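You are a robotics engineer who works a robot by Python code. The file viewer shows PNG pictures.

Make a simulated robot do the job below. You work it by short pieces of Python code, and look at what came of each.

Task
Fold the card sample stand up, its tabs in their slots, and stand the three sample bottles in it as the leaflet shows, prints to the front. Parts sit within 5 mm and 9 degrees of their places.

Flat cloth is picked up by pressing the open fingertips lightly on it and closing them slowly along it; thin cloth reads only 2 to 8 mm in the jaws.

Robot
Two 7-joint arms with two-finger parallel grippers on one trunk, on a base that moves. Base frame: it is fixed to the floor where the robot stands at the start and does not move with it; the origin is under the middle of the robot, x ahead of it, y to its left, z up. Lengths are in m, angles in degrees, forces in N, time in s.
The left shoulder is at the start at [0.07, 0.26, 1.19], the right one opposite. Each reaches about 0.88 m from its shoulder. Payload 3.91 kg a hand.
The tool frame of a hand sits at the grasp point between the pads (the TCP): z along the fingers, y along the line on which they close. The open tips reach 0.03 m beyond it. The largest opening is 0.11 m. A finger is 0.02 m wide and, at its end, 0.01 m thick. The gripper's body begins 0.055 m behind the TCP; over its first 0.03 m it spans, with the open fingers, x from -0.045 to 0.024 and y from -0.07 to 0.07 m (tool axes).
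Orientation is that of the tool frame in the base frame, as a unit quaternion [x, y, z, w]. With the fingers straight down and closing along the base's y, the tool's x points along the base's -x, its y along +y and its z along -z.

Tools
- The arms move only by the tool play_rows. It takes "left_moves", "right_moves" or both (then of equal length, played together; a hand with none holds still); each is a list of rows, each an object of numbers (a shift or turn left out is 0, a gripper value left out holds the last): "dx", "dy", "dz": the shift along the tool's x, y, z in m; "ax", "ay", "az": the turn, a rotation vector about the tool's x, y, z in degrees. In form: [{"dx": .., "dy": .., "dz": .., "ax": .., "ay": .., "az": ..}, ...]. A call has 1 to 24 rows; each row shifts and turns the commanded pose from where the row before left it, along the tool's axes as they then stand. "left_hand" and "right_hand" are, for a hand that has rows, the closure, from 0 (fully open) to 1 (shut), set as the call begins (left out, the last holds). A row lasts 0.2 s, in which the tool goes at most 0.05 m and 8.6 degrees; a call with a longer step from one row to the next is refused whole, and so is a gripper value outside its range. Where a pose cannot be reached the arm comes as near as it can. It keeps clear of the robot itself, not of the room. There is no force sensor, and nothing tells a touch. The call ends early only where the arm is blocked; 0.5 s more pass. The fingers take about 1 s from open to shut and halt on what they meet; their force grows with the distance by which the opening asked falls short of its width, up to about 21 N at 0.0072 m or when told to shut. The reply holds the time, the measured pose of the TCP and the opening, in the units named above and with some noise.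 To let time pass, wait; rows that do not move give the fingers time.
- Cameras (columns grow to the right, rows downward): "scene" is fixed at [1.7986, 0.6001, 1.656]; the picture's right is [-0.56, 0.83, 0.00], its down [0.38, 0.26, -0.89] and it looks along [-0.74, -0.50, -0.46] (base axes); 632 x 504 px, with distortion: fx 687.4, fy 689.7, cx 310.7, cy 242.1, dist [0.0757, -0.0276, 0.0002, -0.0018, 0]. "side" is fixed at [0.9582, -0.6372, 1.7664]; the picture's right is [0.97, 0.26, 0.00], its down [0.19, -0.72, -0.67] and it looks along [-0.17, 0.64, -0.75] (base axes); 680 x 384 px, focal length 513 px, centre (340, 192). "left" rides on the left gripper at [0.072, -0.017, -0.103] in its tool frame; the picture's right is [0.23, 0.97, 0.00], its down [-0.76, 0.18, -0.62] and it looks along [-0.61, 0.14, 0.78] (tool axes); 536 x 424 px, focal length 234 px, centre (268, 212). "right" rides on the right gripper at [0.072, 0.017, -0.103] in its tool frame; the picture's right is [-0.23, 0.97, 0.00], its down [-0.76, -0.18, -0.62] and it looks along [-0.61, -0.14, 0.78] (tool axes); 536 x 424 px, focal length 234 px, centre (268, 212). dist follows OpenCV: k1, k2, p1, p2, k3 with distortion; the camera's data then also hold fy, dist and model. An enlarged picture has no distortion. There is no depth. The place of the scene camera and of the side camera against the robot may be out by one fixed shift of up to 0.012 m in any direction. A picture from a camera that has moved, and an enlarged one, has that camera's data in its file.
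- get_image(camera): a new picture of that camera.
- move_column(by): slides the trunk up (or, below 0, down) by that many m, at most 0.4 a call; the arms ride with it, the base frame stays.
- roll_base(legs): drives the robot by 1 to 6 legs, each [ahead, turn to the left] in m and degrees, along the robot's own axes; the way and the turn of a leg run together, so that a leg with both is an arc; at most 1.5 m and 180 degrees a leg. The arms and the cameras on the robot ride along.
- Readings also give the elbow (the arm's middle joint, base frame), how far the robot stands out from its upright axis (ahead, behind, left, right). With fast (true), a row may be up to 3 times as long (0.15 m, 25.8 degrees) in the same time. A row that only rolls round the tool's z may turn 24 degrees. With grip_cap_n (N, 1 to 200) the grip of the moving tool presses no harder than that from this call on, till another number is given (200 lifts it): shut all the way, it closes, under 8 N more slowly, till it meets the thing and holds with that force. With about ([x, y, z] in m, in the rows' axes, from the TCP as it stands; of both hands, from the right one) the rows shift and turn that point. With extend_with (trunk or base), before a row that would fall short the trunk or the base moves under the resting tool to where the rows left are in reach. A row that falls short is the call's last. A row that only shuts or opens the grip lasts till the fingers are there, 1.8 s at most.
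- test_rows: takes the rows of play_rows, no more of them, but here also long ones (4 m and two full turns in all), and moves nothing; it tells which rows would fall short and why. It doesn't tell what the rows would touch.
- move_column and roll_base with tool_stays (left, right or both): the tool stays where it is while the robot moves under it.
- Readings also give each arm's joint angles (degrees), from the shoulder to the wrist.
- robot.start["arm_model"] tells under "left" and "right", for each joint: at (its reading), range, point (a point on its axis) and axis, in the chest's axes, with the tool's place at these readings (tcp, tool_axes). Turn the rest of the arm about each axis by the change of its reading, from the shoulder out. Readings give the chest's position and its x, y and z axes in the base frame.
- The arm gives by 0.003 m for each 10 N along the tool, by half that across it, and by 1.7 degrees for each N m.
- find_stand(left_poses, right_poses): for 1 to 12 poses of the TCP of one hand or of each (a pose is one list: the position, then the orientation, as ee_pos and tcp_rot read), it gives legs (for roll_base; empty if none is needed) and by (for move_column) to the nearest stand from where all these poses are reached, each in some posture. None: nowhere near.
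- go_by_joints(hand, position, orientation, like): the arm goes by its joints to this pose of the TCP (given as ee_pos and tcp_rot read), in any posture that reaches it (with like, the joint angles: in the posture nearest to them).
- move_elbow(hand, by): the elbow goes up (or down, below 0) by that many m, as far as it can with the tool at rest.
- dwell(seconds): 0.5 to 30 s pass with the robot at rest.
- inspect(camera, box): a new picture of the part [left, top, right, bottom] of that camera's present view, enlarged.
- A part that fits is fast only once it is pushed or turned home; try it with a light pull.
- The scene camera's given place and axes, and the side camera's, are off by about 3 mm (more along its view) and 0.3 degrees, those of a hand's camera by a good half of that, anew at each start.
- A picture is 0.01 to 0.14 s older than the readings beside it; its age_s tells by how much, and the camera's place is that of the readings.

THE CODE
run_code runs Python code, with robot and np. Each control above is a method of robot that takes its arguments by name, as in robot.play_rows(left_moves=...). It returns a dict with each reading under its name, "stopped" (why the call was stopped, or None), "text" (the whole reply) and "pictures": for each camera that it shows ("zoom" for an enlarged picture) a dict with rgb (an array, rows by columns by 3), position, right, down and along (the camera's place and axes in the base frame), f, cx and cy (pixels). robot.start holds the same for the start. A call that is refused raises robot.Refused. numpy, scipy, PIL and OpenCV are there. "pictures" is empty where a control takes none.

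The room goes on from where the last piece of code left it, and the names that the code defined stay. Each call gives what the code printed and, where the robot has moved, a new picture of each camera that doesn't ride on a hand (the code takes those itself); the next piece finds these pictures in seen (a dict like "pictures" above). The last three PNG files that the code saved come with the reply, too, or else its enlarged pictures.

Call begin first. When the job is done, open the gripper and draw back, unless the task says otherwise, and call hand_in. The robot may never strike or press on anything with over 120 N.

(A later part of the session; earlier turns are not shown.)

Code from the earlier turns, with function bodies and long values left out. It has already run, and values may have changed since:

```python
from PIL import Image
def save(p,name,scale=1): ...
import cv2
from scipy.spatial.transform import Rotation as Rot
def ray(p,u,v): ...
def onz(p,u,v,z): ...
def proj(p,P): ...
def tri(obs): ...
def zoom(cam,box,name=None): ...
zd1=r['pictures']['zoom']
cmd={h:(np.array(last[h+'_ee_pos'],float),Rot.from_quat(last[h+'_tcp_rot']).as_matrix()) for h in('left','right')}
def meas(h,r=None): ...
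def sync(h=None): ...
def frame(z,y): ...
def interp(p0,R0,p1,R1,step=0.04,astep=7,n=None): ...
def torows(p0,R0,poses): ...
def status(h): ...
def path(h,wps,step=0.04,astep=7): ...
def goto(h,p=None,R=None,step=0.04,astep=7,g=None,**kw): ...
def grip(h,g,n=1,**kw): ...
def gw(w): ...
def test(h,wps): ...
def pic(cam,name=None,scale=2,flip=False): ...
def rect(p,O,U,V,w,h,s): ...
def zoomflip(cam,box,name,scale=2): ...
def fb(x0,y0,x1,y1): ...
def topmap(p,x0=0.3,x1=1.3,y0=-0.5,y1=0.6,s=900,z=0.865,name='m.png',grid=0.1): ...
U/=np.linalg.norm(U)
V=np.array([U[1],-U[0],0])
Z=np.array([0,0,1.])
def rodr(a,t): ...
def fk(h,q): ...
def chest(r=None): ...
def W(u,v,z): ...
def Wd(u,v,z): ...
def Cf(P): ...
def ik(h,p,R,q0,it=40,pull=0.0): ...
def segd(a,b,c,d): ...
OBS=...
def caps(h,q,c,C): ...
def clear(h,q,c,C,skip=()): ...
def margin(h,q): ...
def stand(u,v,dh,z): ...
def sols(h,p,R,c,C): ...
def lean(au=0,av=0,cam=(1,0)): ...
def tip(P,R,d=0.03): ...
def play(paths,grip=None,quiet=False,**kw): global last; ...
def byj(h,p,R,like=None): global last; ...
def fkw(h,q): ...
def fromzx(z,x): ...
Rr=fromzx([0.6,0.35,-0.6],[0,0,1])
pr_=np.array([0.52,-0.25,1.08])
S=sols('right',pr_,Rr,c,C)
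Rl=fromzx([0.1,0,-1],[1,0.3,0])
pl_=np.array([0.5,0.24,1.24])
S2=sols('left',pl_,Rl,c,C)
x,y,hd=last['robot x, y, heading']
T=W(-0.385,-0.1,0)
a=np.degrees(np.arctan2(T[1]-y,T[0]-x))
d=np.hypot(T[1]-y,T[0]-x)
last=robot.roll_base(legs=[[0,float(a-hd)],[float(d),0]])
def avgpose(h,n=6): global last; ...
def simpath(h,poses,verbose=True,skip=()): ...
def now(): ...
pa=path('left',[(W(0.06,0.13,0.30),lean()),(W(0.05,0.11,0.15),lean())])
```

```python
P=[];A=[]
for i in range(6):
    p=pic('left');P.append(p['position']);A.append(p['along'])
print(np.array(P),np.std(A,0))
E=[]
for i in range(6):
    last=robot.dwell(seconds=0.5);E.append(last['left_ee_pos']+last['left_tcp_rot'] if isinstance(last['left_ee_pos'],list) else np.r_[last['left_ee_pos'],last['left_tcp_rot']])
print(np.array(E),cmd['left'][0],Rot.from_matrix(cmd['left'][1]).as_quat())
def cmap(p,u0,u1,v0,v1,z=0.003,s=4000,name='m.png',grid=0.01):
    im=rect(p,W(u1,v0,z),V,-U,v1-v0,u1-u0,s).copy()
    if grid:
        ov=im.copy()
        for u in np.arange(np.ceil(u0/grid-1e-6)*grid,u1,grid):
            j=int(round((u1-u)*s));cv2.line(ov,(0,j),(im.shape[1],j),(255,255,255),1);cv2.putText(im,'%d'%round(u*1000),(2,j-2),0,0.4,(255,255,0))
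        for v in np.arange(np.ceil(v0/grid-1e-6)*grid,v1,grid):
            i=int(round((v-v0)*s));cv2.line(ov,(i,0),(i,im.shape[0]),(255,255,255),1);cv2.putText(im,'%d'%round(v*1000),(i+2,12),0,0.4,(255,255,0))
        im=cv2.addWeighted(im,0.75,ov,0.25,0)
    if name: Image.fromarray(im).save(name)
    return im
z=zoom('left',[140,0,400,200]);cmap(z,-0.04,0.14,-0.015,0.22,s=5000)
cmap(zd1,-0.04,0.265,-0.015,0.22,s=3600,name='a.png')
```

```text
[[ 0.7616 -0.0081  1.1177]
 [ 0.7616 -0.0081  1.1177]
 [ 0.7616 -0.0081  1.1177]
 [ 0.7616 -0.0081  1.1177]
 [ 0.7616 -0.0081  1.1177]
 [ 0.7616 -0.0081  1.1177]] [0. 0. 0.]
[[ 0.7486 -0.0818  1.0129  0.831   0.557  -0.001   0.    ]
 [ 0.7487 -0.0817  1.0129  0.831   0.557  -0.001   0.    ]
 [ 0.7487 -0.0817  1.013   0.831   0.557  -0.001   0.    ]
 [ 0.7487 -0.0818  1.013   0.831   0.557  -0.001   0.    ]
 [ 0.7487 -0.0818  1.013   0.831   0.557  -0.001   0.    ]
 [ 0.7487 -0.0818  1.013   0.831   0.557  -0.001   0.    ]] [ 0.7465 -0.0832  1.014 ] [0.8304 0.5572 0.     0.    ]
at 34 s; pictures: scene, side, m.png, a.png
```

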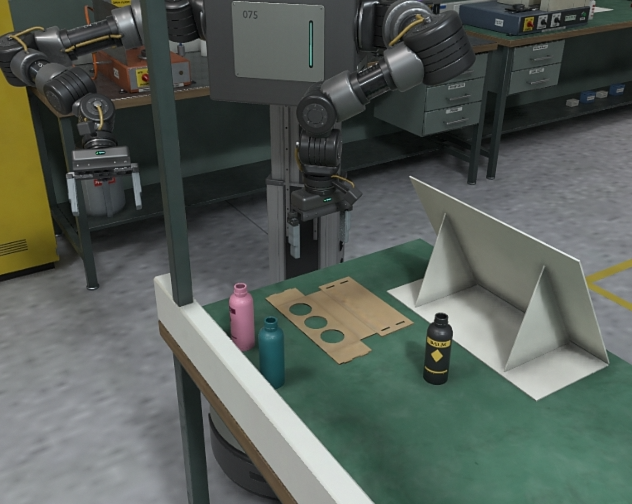

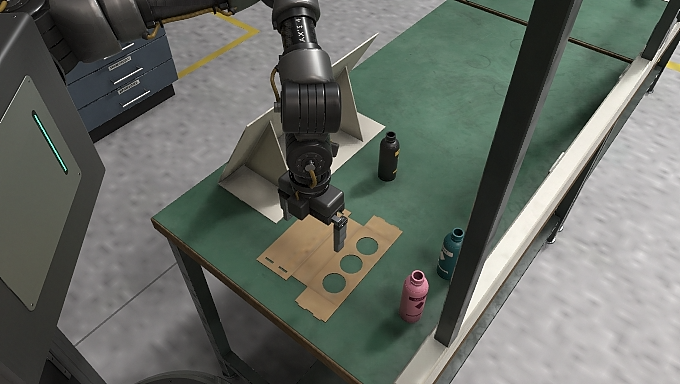

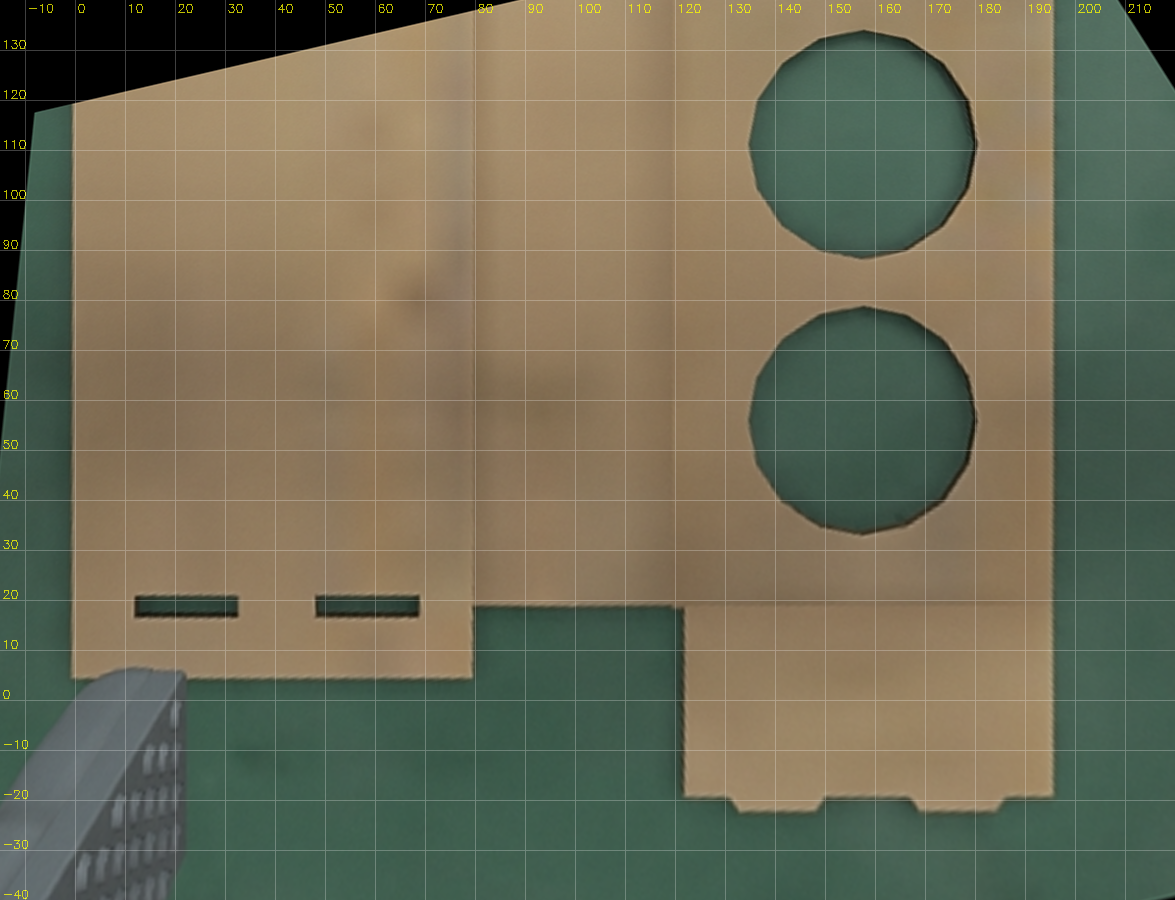

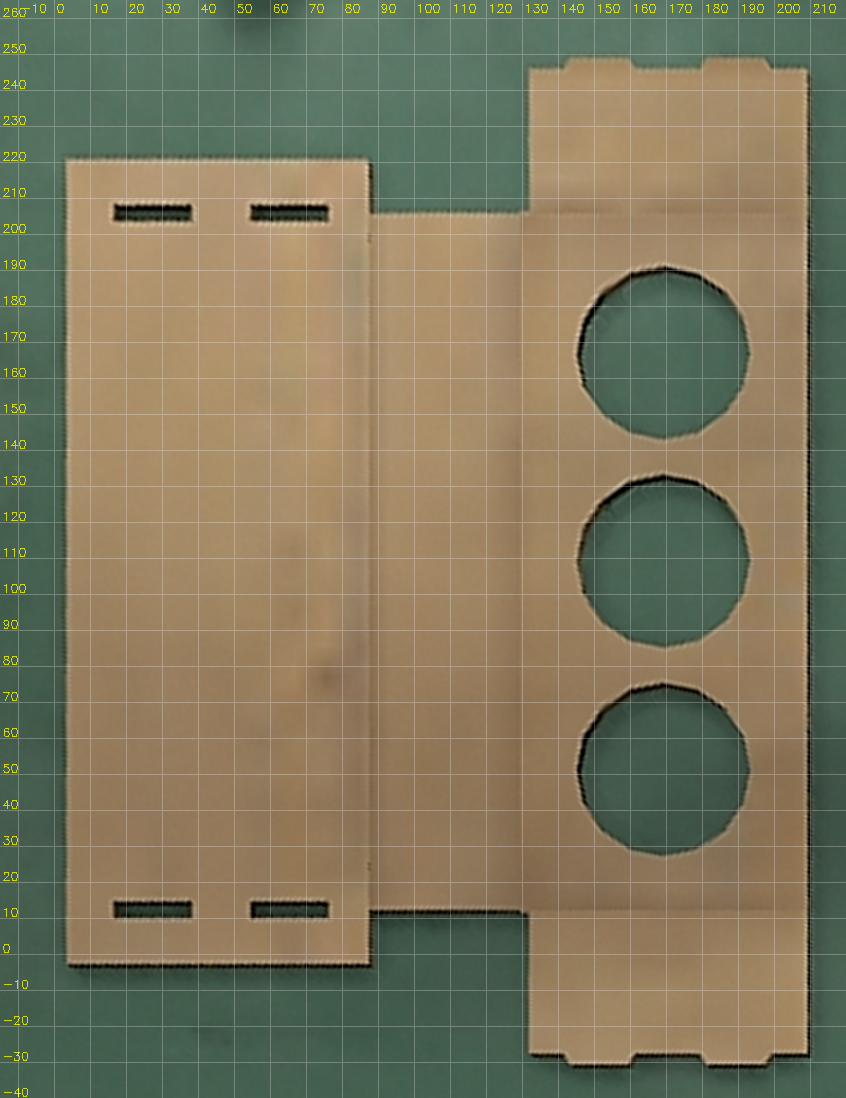

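```python
views=[]
def addview(h='left'):
    p=zoom(h,[110,0,420,245]);p['tool']=meas(h);p['h']=h;views.append(p);return p
addview()
for P,R in [(W(0.14,0.11,0.17),lean()),(W(0.22,0.12,0.10),lean()),(W(0.13,0.12,0.13),lean(cam=(0.3,1))),(W(0.03,0.09,0.13),lean(cam=(0,1))),(W(0.0,0.14,0.075),lean())]:
    pa=path('left',[(P,R)]);ok,wv=simpath('left',pa)
    if ok and wv[0]>0.02:
        play({'left':pa});last=robot.dwell(seconds=0.5);addview()
ims=[cv2.resize(v['rgb'],(400,316)) for v in views]
while len(ims)<6: ims.append(ims[0]*0)
Image.fromarray(np.vstack([np.hstack(ims[:3]),np.hstack(ims[3:6])])).save('a.png')
```

```text
sim left ok True margin 20 clear (np.float64(0.092), 'body-lecttop', 2) qend [ 100.   31. -120.  105.  -64.    2.   30.]
left t 35.4 pos [0.7828 0.0022 1.0317] err mm [ 2.1  2.2 -2.3] ang [-0.2  0.3 -0.1] w 0.11 q [100.4, 30.4, -121.7, 104.1, -62.4, 2.8, 30.0]
sim left ok True margin 23 clear (np.float64(0.072), 'cam-black', 2) qend [  91.   30. -122.   83.  -59.    5.   12.]
left t 37.0 pos [0.8218 0.0699 0.9627] err mm [ 1.5 -0.4 -1.3] ang [-0.   0.3 -0.1] w 0.11 q [93.2, 28.8, -127.1, 82.7, -55.1, 7.3, 13.3]
sim left ok True margin 21 clear (np.float64(0.08), 'cam-black', 0) qend [  95.   28. -120.  101.  -62.   -1.  -43.]
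left t 40.1 pos [ 0.7873 -0.0128  0.9922] err mm [ 1.2  0.2 -1.8] ang [0.  0.2 0.1] w 0.11 q [98.6, 26.1, -126.8, 102.0, -56.3, 1.2, -41.4]
sim left ok True margin 22 clear (np.float64(0.115), 'body-lecttop', 2) qend [  96.   22. -122.  120.  -61.   -9.  -38.]
left t 41.6 pos [ 0.7222 -0.0941  0.9946] err mm [1.7 0.1 0.6] ang [-0.1  0.2  0.4] w 0.11 q [97.1, 21.9, -122.5, 119.9, -60.6, -8.2, -37.6]
sim left ok True margin 16 clear (np.float64(0.114), 'upper-lecttop', 12) qend [  84.   16. -113.  107.  -68.  -13.   48.]
left t 45.0 pos [ 0.7577 -0.1422  0.9386] err mm [ 2.4 -1.3 -0.4] ang [-0.1  0.2  0.3] w 0.11 q [84.3, 15.0, -115.2, 105.5, -65.4, -12.0, 47.5]
at 46 s; pictures: scene, side, a.png
```

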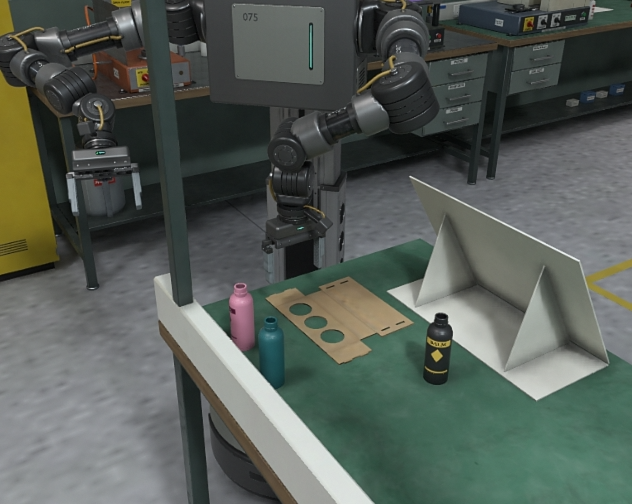

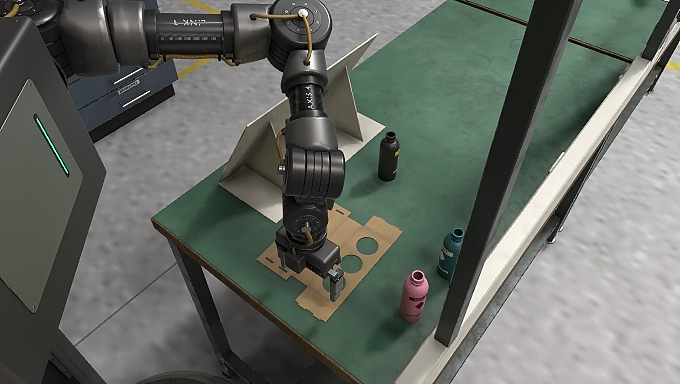

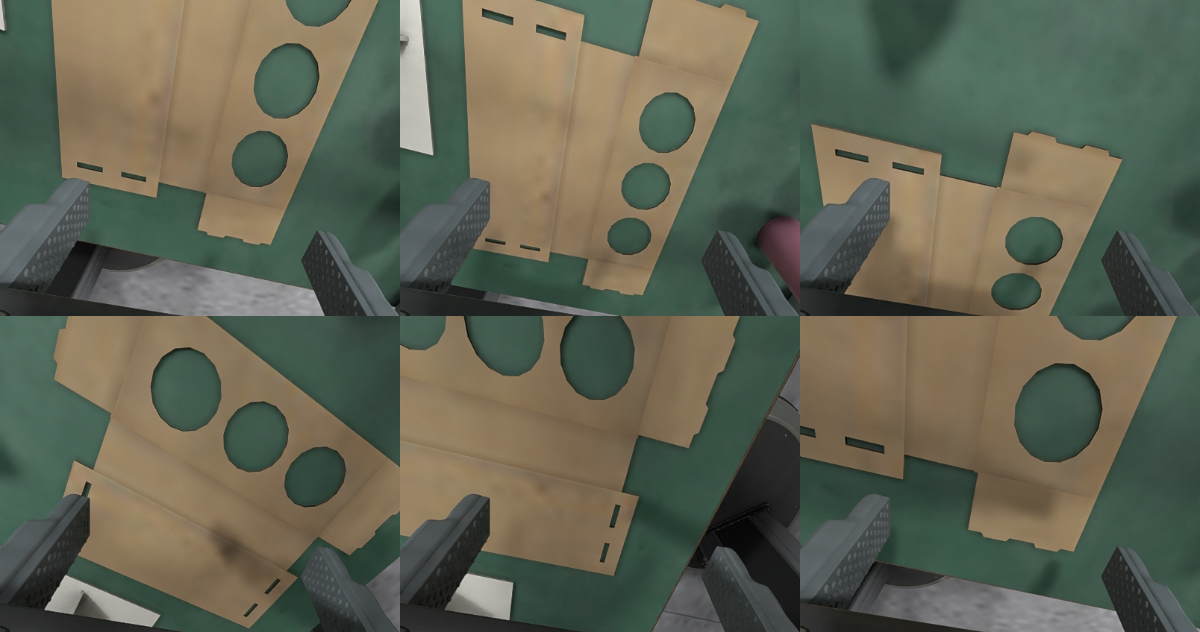

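```python
from scipy.optimize import least_squares
from scipy.ndimage import map_coordinates
names=['Lb','Wb','Lt','B1','B2','Ll','sa0','sa1','s1','s2','s3','s4','pitch','Bh','rh','t1','t2','t3','t4','Ltab']
g0=dict(Lb=0.1112,Wb=0.083,Lt=0.096,B1=0.127,B2=0.204,Ll=0.1357,sa0=0.094,sa1=0.0985,s1=0.0133,s2=0.0345,s3=0.0507,s4=0.072,pitch=0.0573,Bh=0.1645,rh=0.0236,t1=0.1385,t2=0.155,t3=0.176,t4=0.1925,Ltab=0.1387)
def outline(g):
    """sample points (a,b) and outward normals (from card to non-card)"""
    P=[];N=[]
    def seg(p,q,n,k):
        for t in np.linspace(0.15,0.85,k): P.append(np.array(p)*(1-t)+np.array(q)*t);N.append(n)
    seg((-g['Lb'],0),(g['Lb'],0),(0,-1),14);seg((-g['Ll'],g['B2']),(g['Ll'],g['B2']),(0,1),14)
    for s in(-1,1):
        seg((s*g['Lb'],0),(s*g['Lb'],g['Wb']),(s,0),8);seg((s*g['Lb'],g['Wb']),(s*g['Lt'],g['Wb']),(0,1),3)
        seg((s*g['Lt'],g['Wb']),(s*g['Lt'],g['B1']),(s,0),5);seg((s*g['Lt'],g['B1']),(s*g['Ll'],g['B1']),(0,-1),5)
        seg((s*g['Ll'],g['t2']+.003),(s*g['Ll'],g['t3']-.003),(s,0),3)
        seg((s*g['Ltab'],g['t1']),(s*g['Ltab'],g['t2']),(s,0),3);seg((s*g['Ltab'],g['t3']),(s*g['Ltab'],g['t4']),(s,0),3)
        for b0,b1 in((g['s1'],g['s2']),(g['s3'],g['s4'])):
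            seg((s*g['sa0'],b0),(s*g['sa0'],b1),(s,0),3);seg((s*g['sa1'],b0),(s*g['sa1'],b1),(-s,0),3)
            m=(g['sa0']+g['sa1'])/2
            P.append(np.array((s*m,b0)));N.append((0,1));P.append(np.array((s*m,b1)));N.append((0,-1))
    for k in(-1,0,1):
        for t in (np.arange(16)+.5)*np.pi/8:
            d=np.array([np.cos(t),np.sin(t)]);P.append(np.array([k*g['pitch'],g['Bh']])+d*g['rh']*np.cos(np.pi/16));N.append(-d)
    return np.array(P),np.array(N,float)
def cardW(pose,ab):
    u,v,z,yaw=pose;A=U*np.cos(yaw)+V*np.sin(yaw);B=V*np.cos(yaw)-U*np.sin(yaw)
    return W(u,v,z)+ab[:,:1]*A+ab[:,1:2]*B
def corr(p,x):
    """camera corrected by shift x[:3] and turn x[3:] in its own axes"""
    q=dict(p);M=np.stack([p['right'],p['down'],p['along']],1).astype(float)
    uu,_,vv=np.linalg.svd(M);M=uu@vv
    q['position']=np.array(p['position'])+M@x[:3];M=M@Rot.from_rotvec(x[3:]).as_matrix()
    q['right'],q['down'],q['along']=M.T;return q
def edges(p,P3,N3,rng=0.003):
    im=p['rgb'].astype(float);tan=im[...,0]-0.0*im[...,1];chroma=im[...,0]-im[...,2];gr=im[...,1]-im[...,0]
    ts=np.linspace(-rng,rng,41);out=[]
    for i,(P,N) in enumerate(zip(P3,N3)):
        uv=proj(p,P+ts[:,None]*N)
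        if uv.min()<2 or uv[:,0].max()>im.shape[1]-3 or uv[:,1].max()>im.shape[0]-3: continue
        s=map_coordinates(tan,[uv[:,1],uv[:,0]],order=1);ch=map_coordinates(chroma,[uv[:,1],uv[:,0]],order=1)
        if ch[:4].mean()<30 or s[:4].mean()<100: continue
        hi=s[:4].mean();lo=s.min()
        if hi-lo<50: continue
        k=np.argmax(s<(hi+lo)/2)
        if k<1: continue
        f=(s[k-1]-(hi+lo)/2)/(s[k-1]-s[k]);out.append((i,uv[k-1]+f*(uv[k]-uv[k-1])))
    return out
def fitall(views,g,pose,xc,rngs,free):
    for rg in rngs:
        P,N=outline(g);P3=cardW(pose,P);N3=cardW(pose,P+N)-P3
        obs=[edges(corr(v,xc),P3,N3,rg) for v in views]
        def unpack(x):
            gg=dict(g);gg.update(dict(zip(free,x[10:10+len(free)])));return x[:4],x[4:10],gg,x[10+len(free):].reshape(-1,6)
        def res(x):
            po,xc_,gg,dv=unpack(x);P,N=outline(gg);P3=cardW(po,P);N3=cardW(po,P+N)-P3;r=[]
            for v,o,d in zip(views,obs,dv):
                if not o: continue
                q=corr(v,xc_+d);idx=[i for i,_ in o];uv=np.array([a for _,a in o])
                D=q['along']+((uv[:,0]-q['cx'])/q['f'])[:,None]*q['right']+((uv[:,1]-q['cy'])/q['f'])[:,None]*q['down']
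                X=q['position']+D*((P3[0,2]-q['position'][2])/D[:,2])[:,None]
                r.append(np.sum((X-P3[idx])*N3[idx],1)/0.0003)
            r+= [xc_[:3]/0.002,xc_[3:]/0.004,(dv[:,:3]/0.0003).ravel(),(dv[:,3:]/0.001).ravel()]
            return np.concatenate(r)
        x0=np.r_[pose,xc,[g[k] for k in free],np.zeros(6*len(views))]
        s=least_squares(res,x0,loss='soft_l1',x_scale=0.001);pose,xc,g,dv=unpack(s.x)
        print(rg,[len(o) for o in obs],np.median(np.abs(s.fun))*0.3,pose,xc)
    return g,pose,xc,dv
g,pose,xc,dv=fitall(views,g0,np.array([0.1115,-0.003,-0.007,0]),np.zeros(6),[0.006,0.004],[])
g,pose,xc,dv=fitall(views,g,pose,xc,[0.002,0.0015],[n for n in names if n[0]!='t'])
print({k:round(float(v)*1000,1) for k,v in g.items()});print(dv)
```

```text
0.006 [101, 143, 87, 138, 78, 57] 0.1423445199452422 [ 0.1107 -0.0049 -0.007  -0.0015] [-0.0008 -0.0002 -0.0001  0.0001  0.0021 -0.0001]
0.004 [102, 145, 88, 140, 79, 63] 0.14158419434025313 [ 0.1107 -0.0049 -0.007  -0.002 ] [-0.0008 -0.0002 -0.0001  0.0003  0.0022 -0.0006]
0.002 [100, 149, 79, 97, 81, 52] 0.05216594600136388 [ 0.1111 -0.0057 -0.0102 -0.0015] [-0.0005 -0.001  -0.0008  0.0009  0.0029  0.0003]
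0.0015 [100, 150, 67, 72, 80, 64] 0.0507681347664812 [ 0.1111 -0.0057 -0.0102 -0.001 ] [-0.0006 -0.001  -0.0008  0.0004  0.0031  0.0012]
{'Lb': 112.3, 'Wb': 84.3, 'Lt': 97.2, 'B1': 128.8, 'B2': 206.6, 'Ll': 137.4, 'sa0': 94.9, 'sa1': 99.4, 's1': 13.2, 's2': 35.0, 's3': 51.2, 's4': 73.0, 'pitch': 58.1, 'Bh': 166.4, 'rh': 24.2, 't1': 138.5, 't2': 155.0, 't3': 176.0, 't4': 192.5, 'Ltab': 140.4}
[[-0.      0.0003  0.0003 -0.0011  0.0001 -0.0005]
 [-0.0002 -0.0003  0.      0.0005 -0.0001 -0.0012]
 [ 0.0011  0.0001  0.0001 -0.      0.0011 -0.0001]
 [-0.001   0.0007 -0.0002 -0.0004 -0.0016  0.0003]
 [ 0.0004 -0.0002 -0.0001  0.0004  0.0009  0.0004]
 [-0.     -0.0006 -0.0001  0.0004 -0.0004  0.0009]]
at 46 s; pictures: none, as the robot has not moved
```

```python
XC={'left':xc.copy(),'right':np.zeros(6)}
G=dict(g)
O_new=cardW(pose,np.zeros((1,2)))[0];O_new[2]-=0.003
yaw=pose[3];U,V=U*np.cos(yaw)+V*np.sin(yaw),V*np.cos(yaw)-U*np.sin(yaw);O=O_new;print(O,U,V)
for k in OBS:
    a,b,r_=OBS[k];OBS[k]=(a-0.012*Z,b-0.012*Z,r_)
# take the mean offset out of the commanded pose
cmd['left']=(cmd['left'][0]+np.array([0.0018,0.0003,-0.001]),cmd['left'][1])
Rn=lean(0,0,(-1,0))
def arc(P0,R0,c,axis,a0,a1,step=5,lift=0.0):
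    n=max(1,int(np.ceil(abs(a1-a0)/step)));out=[]
    for i in range(1,n+1):
        a=a0+(a1-a0)*i/n;Q=rodr(axis,np.radians(a));out.append((c+Q@(P0-c)+lift*Z,Q@R0))
    return out
P0=tip(W(-0.125,0.1677,0),Rn);H=W(-0.0972,0.1677,0.0015);AXn=np.cross(Z,U)
pa=path('left',[(P0+0.09*Z,None),(P0+0.09*Z,lean(0,0,(0,1))),(P0+0.09*Z,Rn),(P0+0.012*Z,Rn)])
simpath('left',pa)
for a in(30,45,60): simpath('left',pa+arc(P0,Rn,H,AXn,0,a))
```

```text
[0.6627 0.0171 0.8508] [0.3782 0.9257 0.    ] [ 0.9257 -0.3782  0.    ]
sim left ok True margin 16 clear (np.float64(0.088), 'body-pink', 29) qend [  82.    8. -123.   97.  -57.  -12. -134.]
sim left ok True margin 14 clear (np.float64(0.058), 'body-pink', 35) qend [  77.   21. -117.   83.  -46.   19. -158.]
sim left ok True margin 7 clear (np.float64(0.053), 'body-pink', 38) qend [  74.   20. -119.   71.  -42.   40. -165.]
sim left ok True margin 5 clear (np.float64(0.045), 'upper-lecttop', 41) qend [  71.   17. -126.   56.  -34.   65. -166.]
at 46 s; pictures: none, as the robot has not moved
```

```python
play({'left':pa},grip={'left':gw(0.096)});now()
def cp(h):
    return corr(pic(h),XC[h])
def cz(h,box): return corr(zoom(h,box),XC[h])
p=cz('left',[140,60,400,260]);save(p,'l.png',2)
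cmap(p,-0.16,-0.06,0.10,0.235,s=6000)
zz=zoom('scene',[235,240,335,330],'a.png')
print(Cf(meas('left')[0]))
```

```text
left t 52.3 pos [ 0.7702 -0.1637  0.8934] err mm [-0.4 -1.7  0.6] ang [-0.2  0.3  0.2] w 0.0959 q [84.0, 6.8, -127.0, 96.8, -52.9, -9.8, -133.0]
left clear (np.float64(0.08834589784851804), 'body-pink') elbow [0.0171 0.0452 0.4498]
right clear (np.float64(0.2239603423825455), 'cam-post') elbow [-0.7482  0.4794  0.4288]
[-0.1267  0.1679  0.0426]
at 52 s; pictures: scene, side, l.png, m.png, a.png
```

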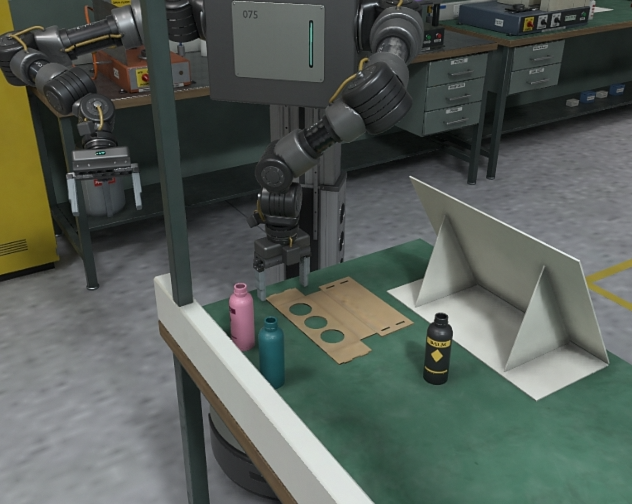

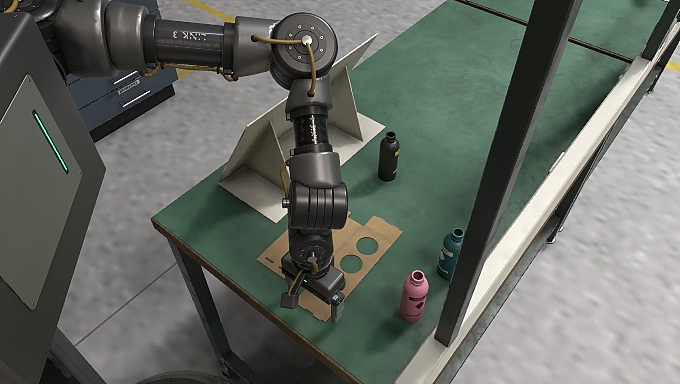

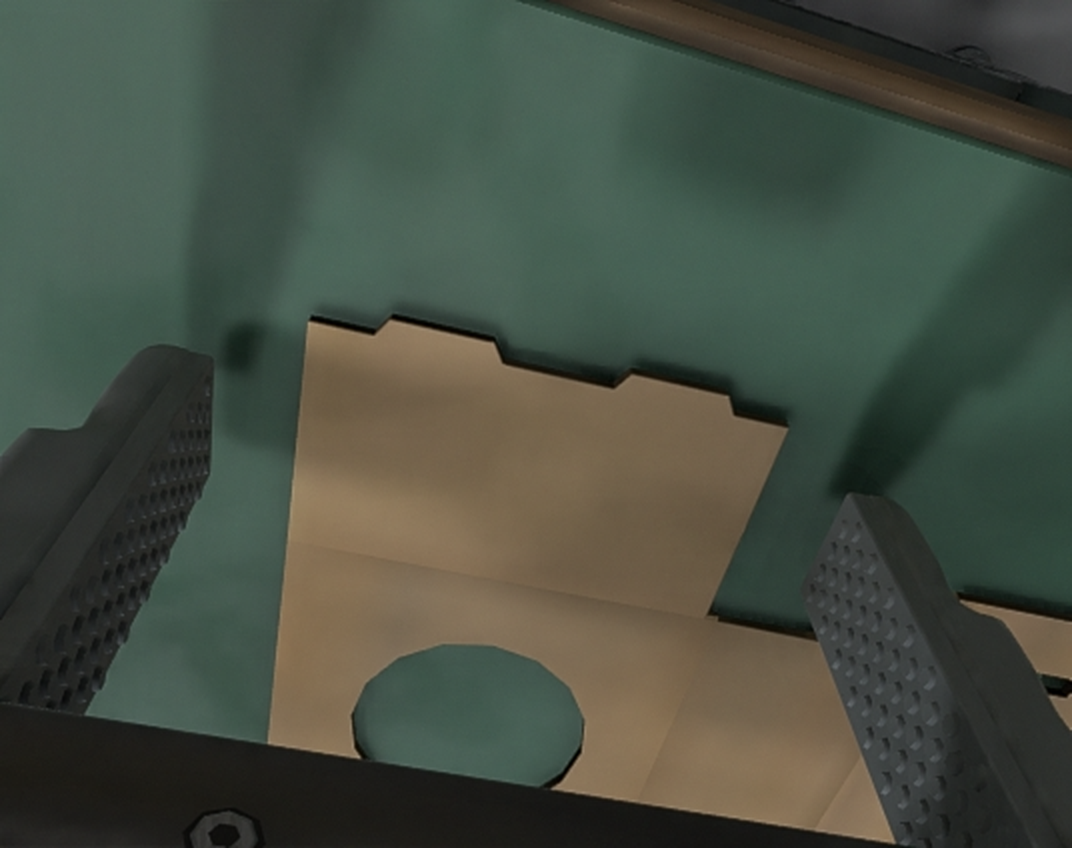

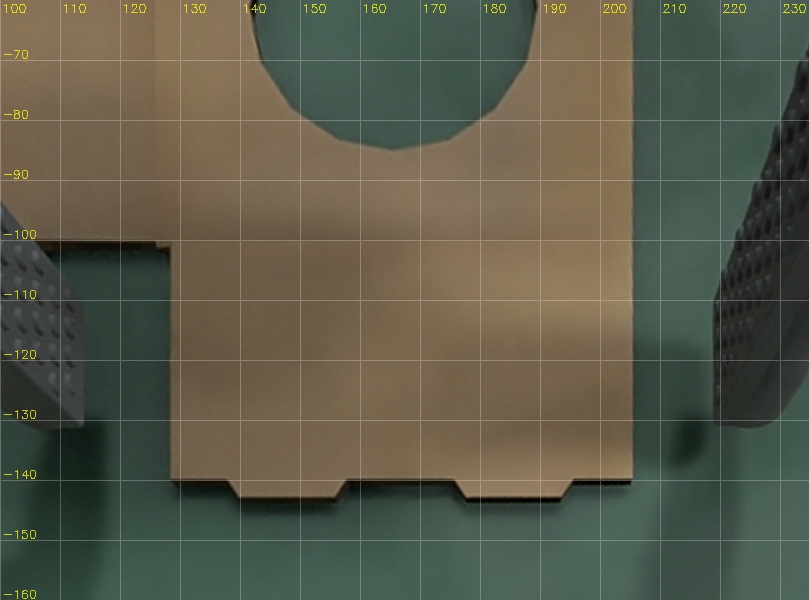

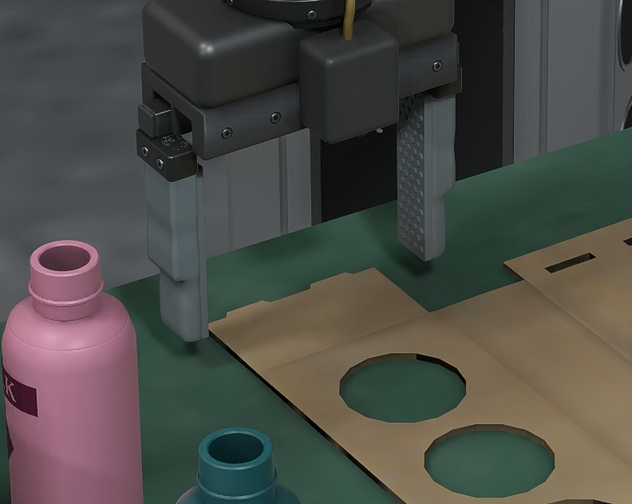

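```python
addview()
g,pose,xc,dv=fitall(views,G,np.array([0,0,0.003,0.]),XC['left'],[0.005],[])
g,pose,xc,dv=fitall(views,g,pose,xc,[0.004,0.003],[n for n in names if n[0]!='t'])
print({k:round(float(v)*1000,1) for k,v in g.items()});print(dv)
p=corr(zoom('left',[140,60,400,260]),xc);pm,Rm=meas('left');w_=last['left_gripper_width']
im=cv2.resize(p['rgb'],None,fx=2,fy=2,interpolation=cv2.INTER_CUBIC)
for sx in(-1,1):
    for sy in(-1,1):
        uv=proj(p,pm+Rm@np.array([sx*0.01,sy*w_/2,0.03]))*2;cv2.drawMarker(im,(int(uv[0]),int(uv[1])),(255,0,0),0,14,1)
Image.fromarray(im).save('l.png')
```

```text
0.005 [102, 144, 88, 141, 79, 64, 33] 0.05141038609410848 [-0.0005 -0.0004  0.0028  0.0009] [-0.0012 -0.0004 -0.0003  0.0009  0.0027  0.0022]
0.004 [101, 144, 88, 140, 79, 64, 30] 0.052874062832033907 [-0.0006 -0.0007  0.0025  0.0008] [-0.001  -0.0005 -0.0004  0.0007  0.0021  0.0017]
0.003 [100, 147, 88, 140, 79, 64, 30] 0.05410080280194605 [-0.0006 -0.0007  0.0025  0.0007] [-0.0011 -0.0005 -0.0004  0.0006  0.0023  0.0018]
{'Lb': 112.5, 'Wb': 84.6, 'Lt': 97.3, 'B1': 129.1, 'B2': 207.0, 'Ll': 137.6, 'sa0': 95.1, 'sa1': 99.6, 's1': 13.3, 's2': 35.1, 's3': 51.4, 's4': 73.2, 'pitch': 58.2, 'Bh': 166.7, 'rh': 24.2, 't1': 138.5, 't2': 155.0, 't3': 176.0, 't4': 192.5, 'Ltab': 140.6}
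[[-0.0001  0.0002  0.0003 -0.0014  0.0001 -0.0007]
 [-0.0001 -0.0003  0.      0.001  -0.0001 -0.0014]
 [ 0.0013 -0.0001  0.      0.0004  0.0012 -0.    ]
 [-0.0002  0.0009 -0.0002 -0.0002 -0.0014  0.0006]
 [ 0.0016 -0.0002  0.      0.0003  0.0012  0.0002]
 [-0.0001 -0.0007  0.0001  0.0003 -0.0005  0.0006]
 [-0.0001  0.0005 -0.0003 -0.0007 -0.0002  0.0003]]
at 52 s; pictures: l.png
```

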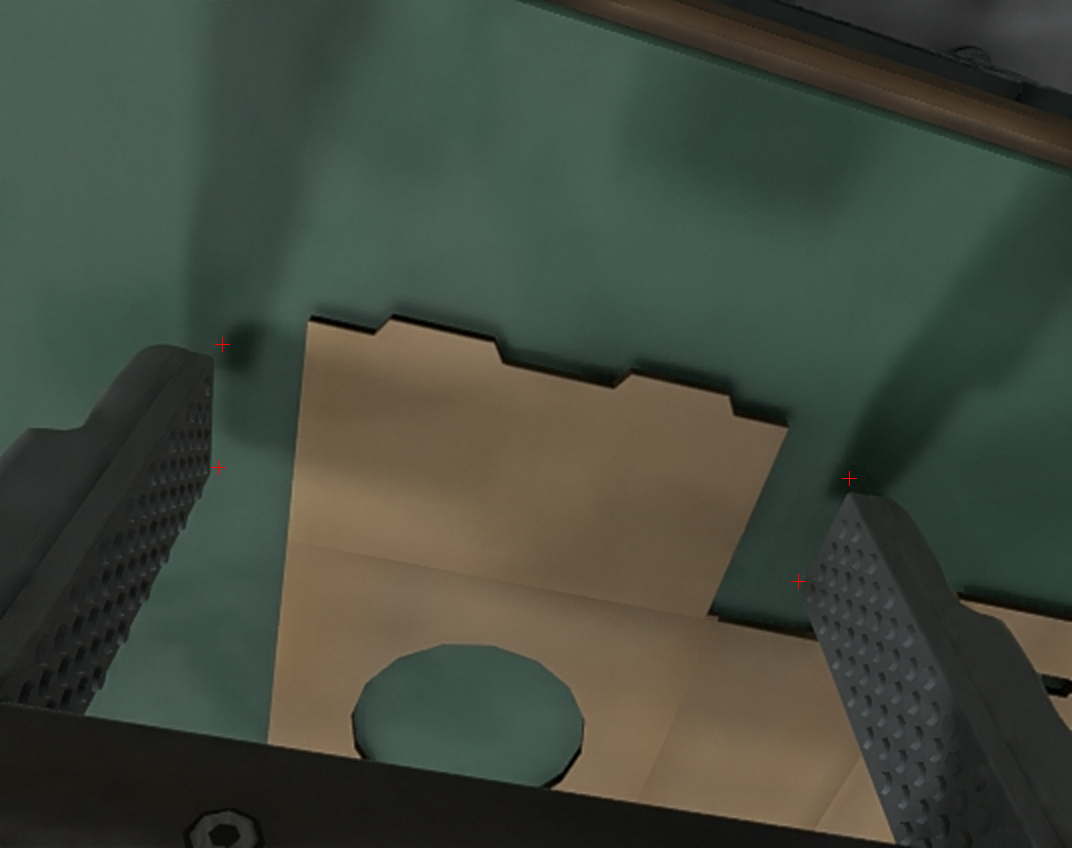

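```python
XC['left']=xc.copy();G=dict(g)
O_new=cardW(pose,np.zeros((1,2)))[0];O_new[2]-=0.003
yaw=pose[3];U,V=U*np.cos(yaw)+V*np.sin(yaw),V*np.cos(yaw)-U*np.sin(yaw);O=O_new;print(O,U,V)
Rn=lean(0,0,(-1,0))
P0=tip(W(-0.1245,0.168,0),Rn)
for dz in [5,4,3,2,1,0,-1,-2]:
    goto('left',P0+dz*0.001*Z,Rn,quiet=True)
    e=(meas('left')[0]-cmd['left'][0])*1000
    print(dz,np.round(Cf(meas('left')[0])*1000,1),np.round(e,1),last['left_joint angles'])
    if dz==5: e0=e[2]
    if e[2]-e0>0.9: break
zz=zoom('scene',[245,265,325,325],'a.png')
```

```text
[0.6618 0.0168 0.8503] [0.3789 0.9254 0.    ] [ 0.9254 -0.3789  0.    ]
5 [-125.3  169.8   36.3] [ 1.3 -1.5  1.3] [83.2, 6.6, -127.3, 95.8, -52.5, -10.2, -133.6]
4 [-125.9  167.9   34.6] [-0.7 -1.3  0.6] [82.5, 7.1, -126.2, 95.8, -53.5, -10.8, -134.1]
3 [-126.1  168.1   34.6] [-0.6 -1.6  1.6] [82.5, 7.1, -126.2, 95.7, -53.5, -10.7, -134.1]
2 [-124.   167.3   33.3] [-0.5  0.7  1.3] [82.3, 7.0, -126.3, 95.4, -53.3, -10.7, -134.3]
1 [-125.2  169.1   32.4] [ 0.7 -1.1  1.4] [82.1, 6.9, -126.4, 95.2, -53.3, -10.7, -134.4]
0 [-125.2  169.2   32.4] [ 0.8 -1.1  2.4] [82.1, 6.9, -126.4, 95.2, -53.3, -10.8, -134.4]
at 55 s; pictures: scene, side, a.png
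```

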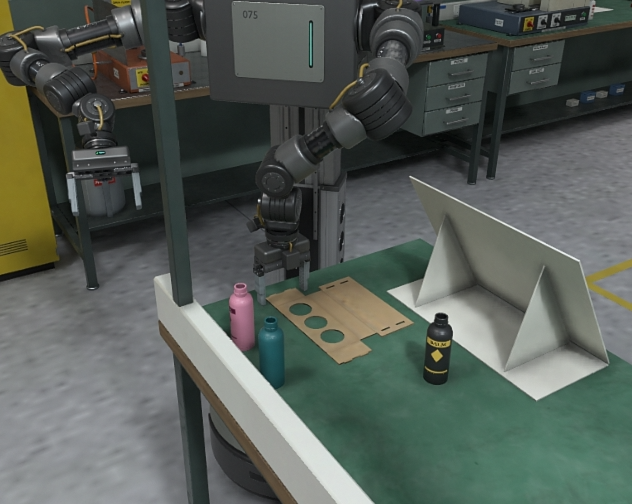

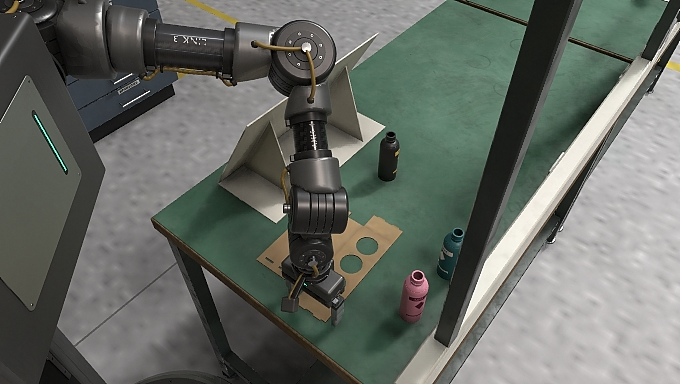

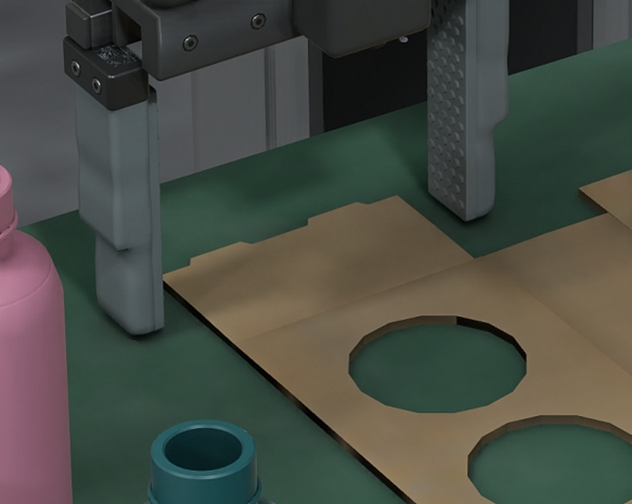

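```python
for dz in [-1,-2,-3,-4]:
    goto('left',P0+dz*0.001*Z,Rn,quiet=True)
    e=(meas('left')[0]-cmd['left'][0])*1000
    print(dz,np.round(Cf(meas('left')[0])*1000,1),np.round(e,1),last['left_joint angles'],last['chest position'])
    if e[2]>3.0: break
zz=zoom('scene',[245,265,325,325],'a.png')
p=cz('left',[140,60,400,260]);save(p,'l.png',2)
```

```text
-1 [-125.5  167.6   30.5] [-0.8 -0.8  1.5] [82.0, 6.9, -126.5, 94.9, -53.1, -10.8, -134.6] [0.3859, -0.3996, 1.3607]
-2 [-125.5  167.2   30. ] [-1.2 -0.7  2. ] [81.9, 7.0, -126.5, 94.9, -53.0, -10.9, -134.7] [0.3851, -0.3996, 1.3601]
-3 [-125.5  167.2   30. ] [-1.2 -0.7  3. ] [81.9, 7.0, -126.5, 94.9, -53.0, -10.9, -134.7] [0.3851, -0.3994, 1.3601]
at 57 s; pictures: scene, side, a.png, l.png
```

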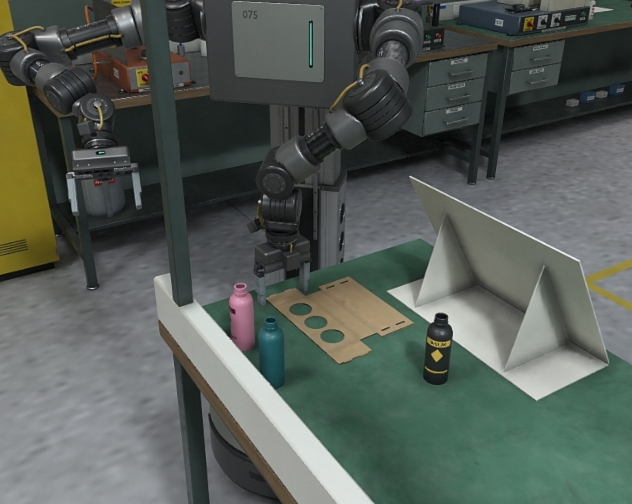

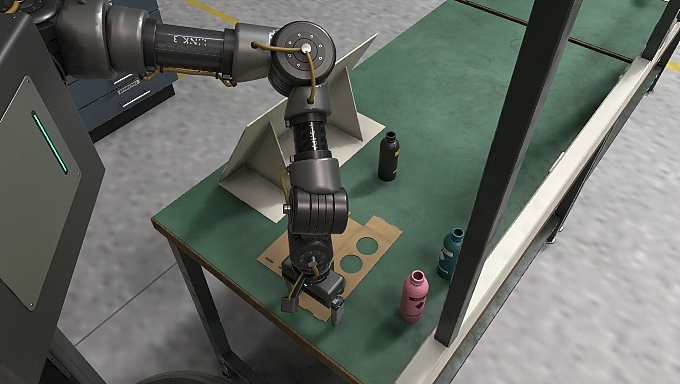

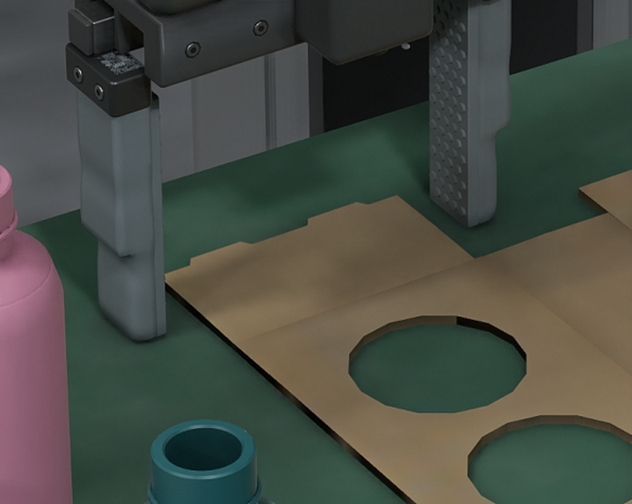

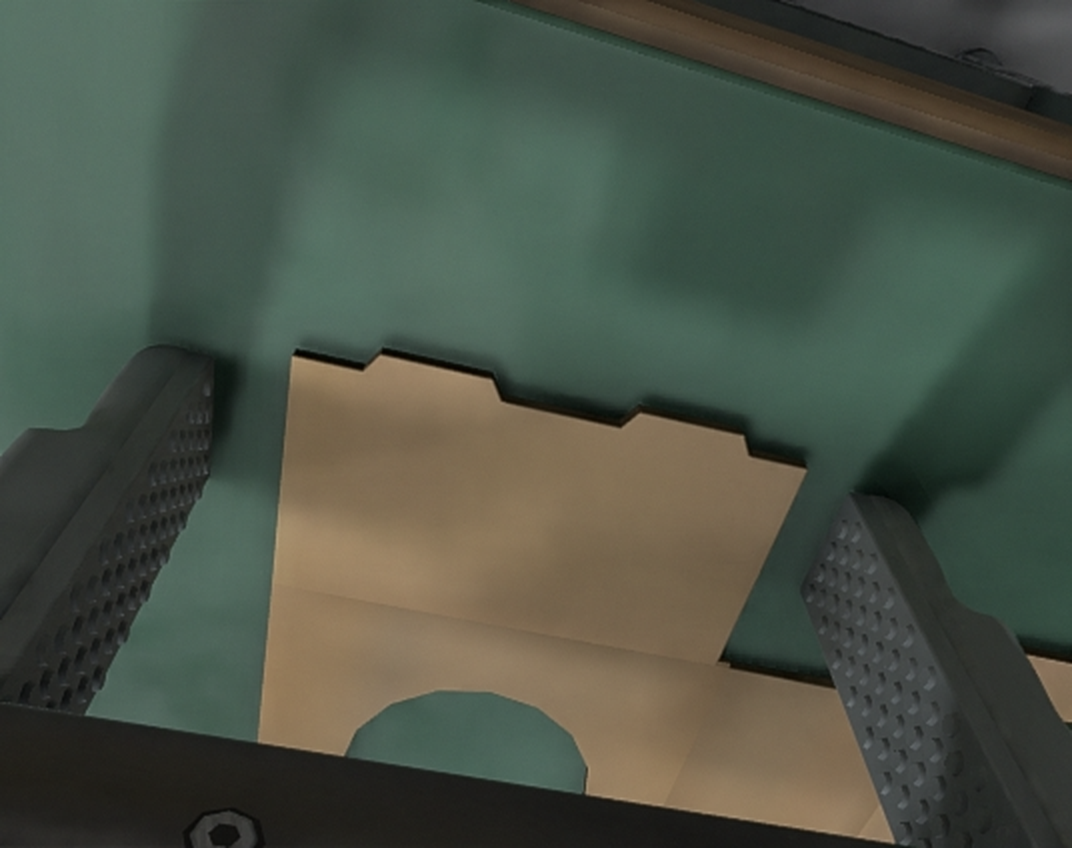

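```python
goto('left',P0-0.002*Z,Rn)
grip('left',1.0,n=3,grip_cap_n=14)
print(Cf(meas('left')[0]))
H=W(-0.0973,0.168,0.0015);AXn=np.cross(Z,U)
play({'left':arc(P0,Rn,H,AXn,0,15,step=3,lift=-0.001)})
zz=zoom('scene',[245,255,365,345],'a.png')
p=cz('left',[140,60,400,260]);save(p,'l.png',2)
```

```text
left t 56.9 pos [ 0.7689 -0.1627  0.8803] err mm [-1.2 -0.7  2. ] ang [0.  0.  0.2] w 0.0959 q [81.9, 6.9, -126.5, 94.9, -53.1, -10.9, -134.6]
left t 58.5 pos [ 0.7702 -0.164   0.8801] err mm [ 0.1 -2.   1.8] ang [0.  0.  0.1] w 0.0767 q [81.9, 6.8, -126.5, 95.0, -53.2, -11.1, -134.4]
[-0.1263  0.1689  0.0298]
left t 59.9 pos [ 0.7729 -0.1551  0.8868] err mm [-0.3 -0.7  1.4] ang [-0.1  0.  -0.1] w 0.0767 q [81.0, 14.9, -123.7, 91.5, -45.8, 3.0, -146.2]
at 60 s; pictures: scene, side, a.png, l.png
```

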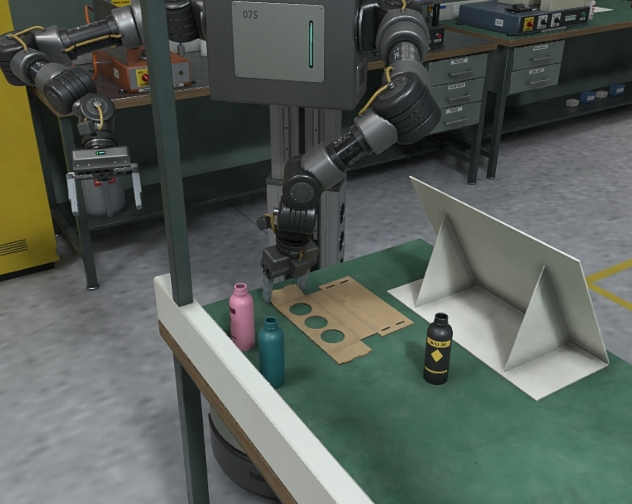

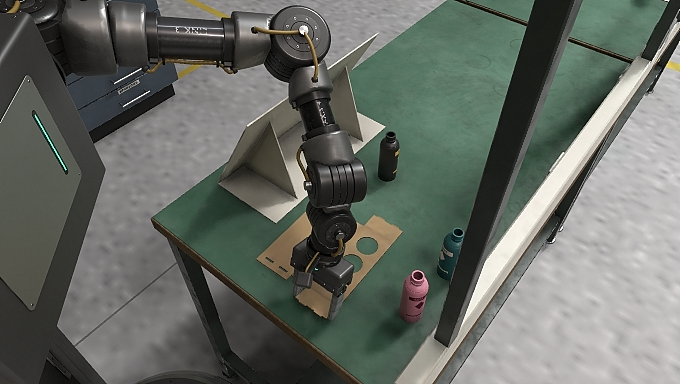

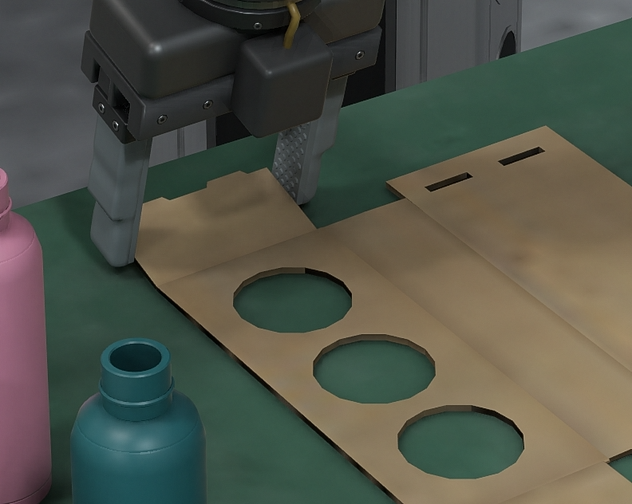

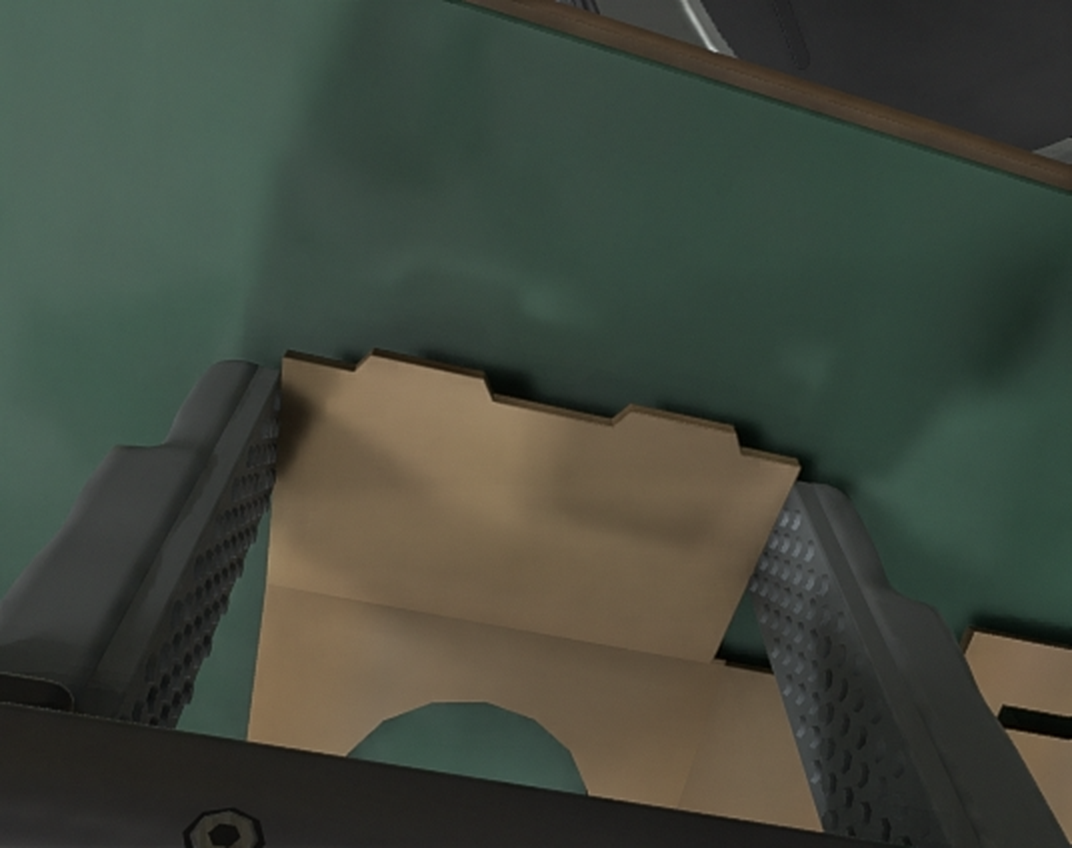

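```python
pa=arc(P0,Rn,H,AXn,15,55,step=4,lift=-0.001)
ok,wv=simpath('left',pa)
if ok and wv[0]>0.02: play({'left':pa});now()
zz=zoom('scene',[245,255,365,345],'a.png')
p=cz('left',[140,60,400,260]);save(p,'l.png',2)
zz=zoom('side',[260,240,380,330],'b.png')
```

```text
sim left ok True margin 8 clear (np.float64(0.053), 'body-pink', 7) qend [  73.   17. -126.   61.  -33.   57. -164.]
left t 62.2 pos [ 0.7836 -0.1297  0.8896] err mm [0.3 0.  0.2] ang [-0.2 -0.1 -0.1] w 0.0767 q [71.9, 17.8, -123.6, 60.4, -37.0, 56.8, -167.1]
left clear (np.float64(0.051010180377368625), 'fore-lecttop') elbow [ 0.0469 -0.025   0.3779]
right clear (np.float64(0.22348878304067957), 'cam-post') elbow [-0.7472  0.4807  0.4293]
at 62 s; pictures: scene, side, a.png, l.png, b.png
```

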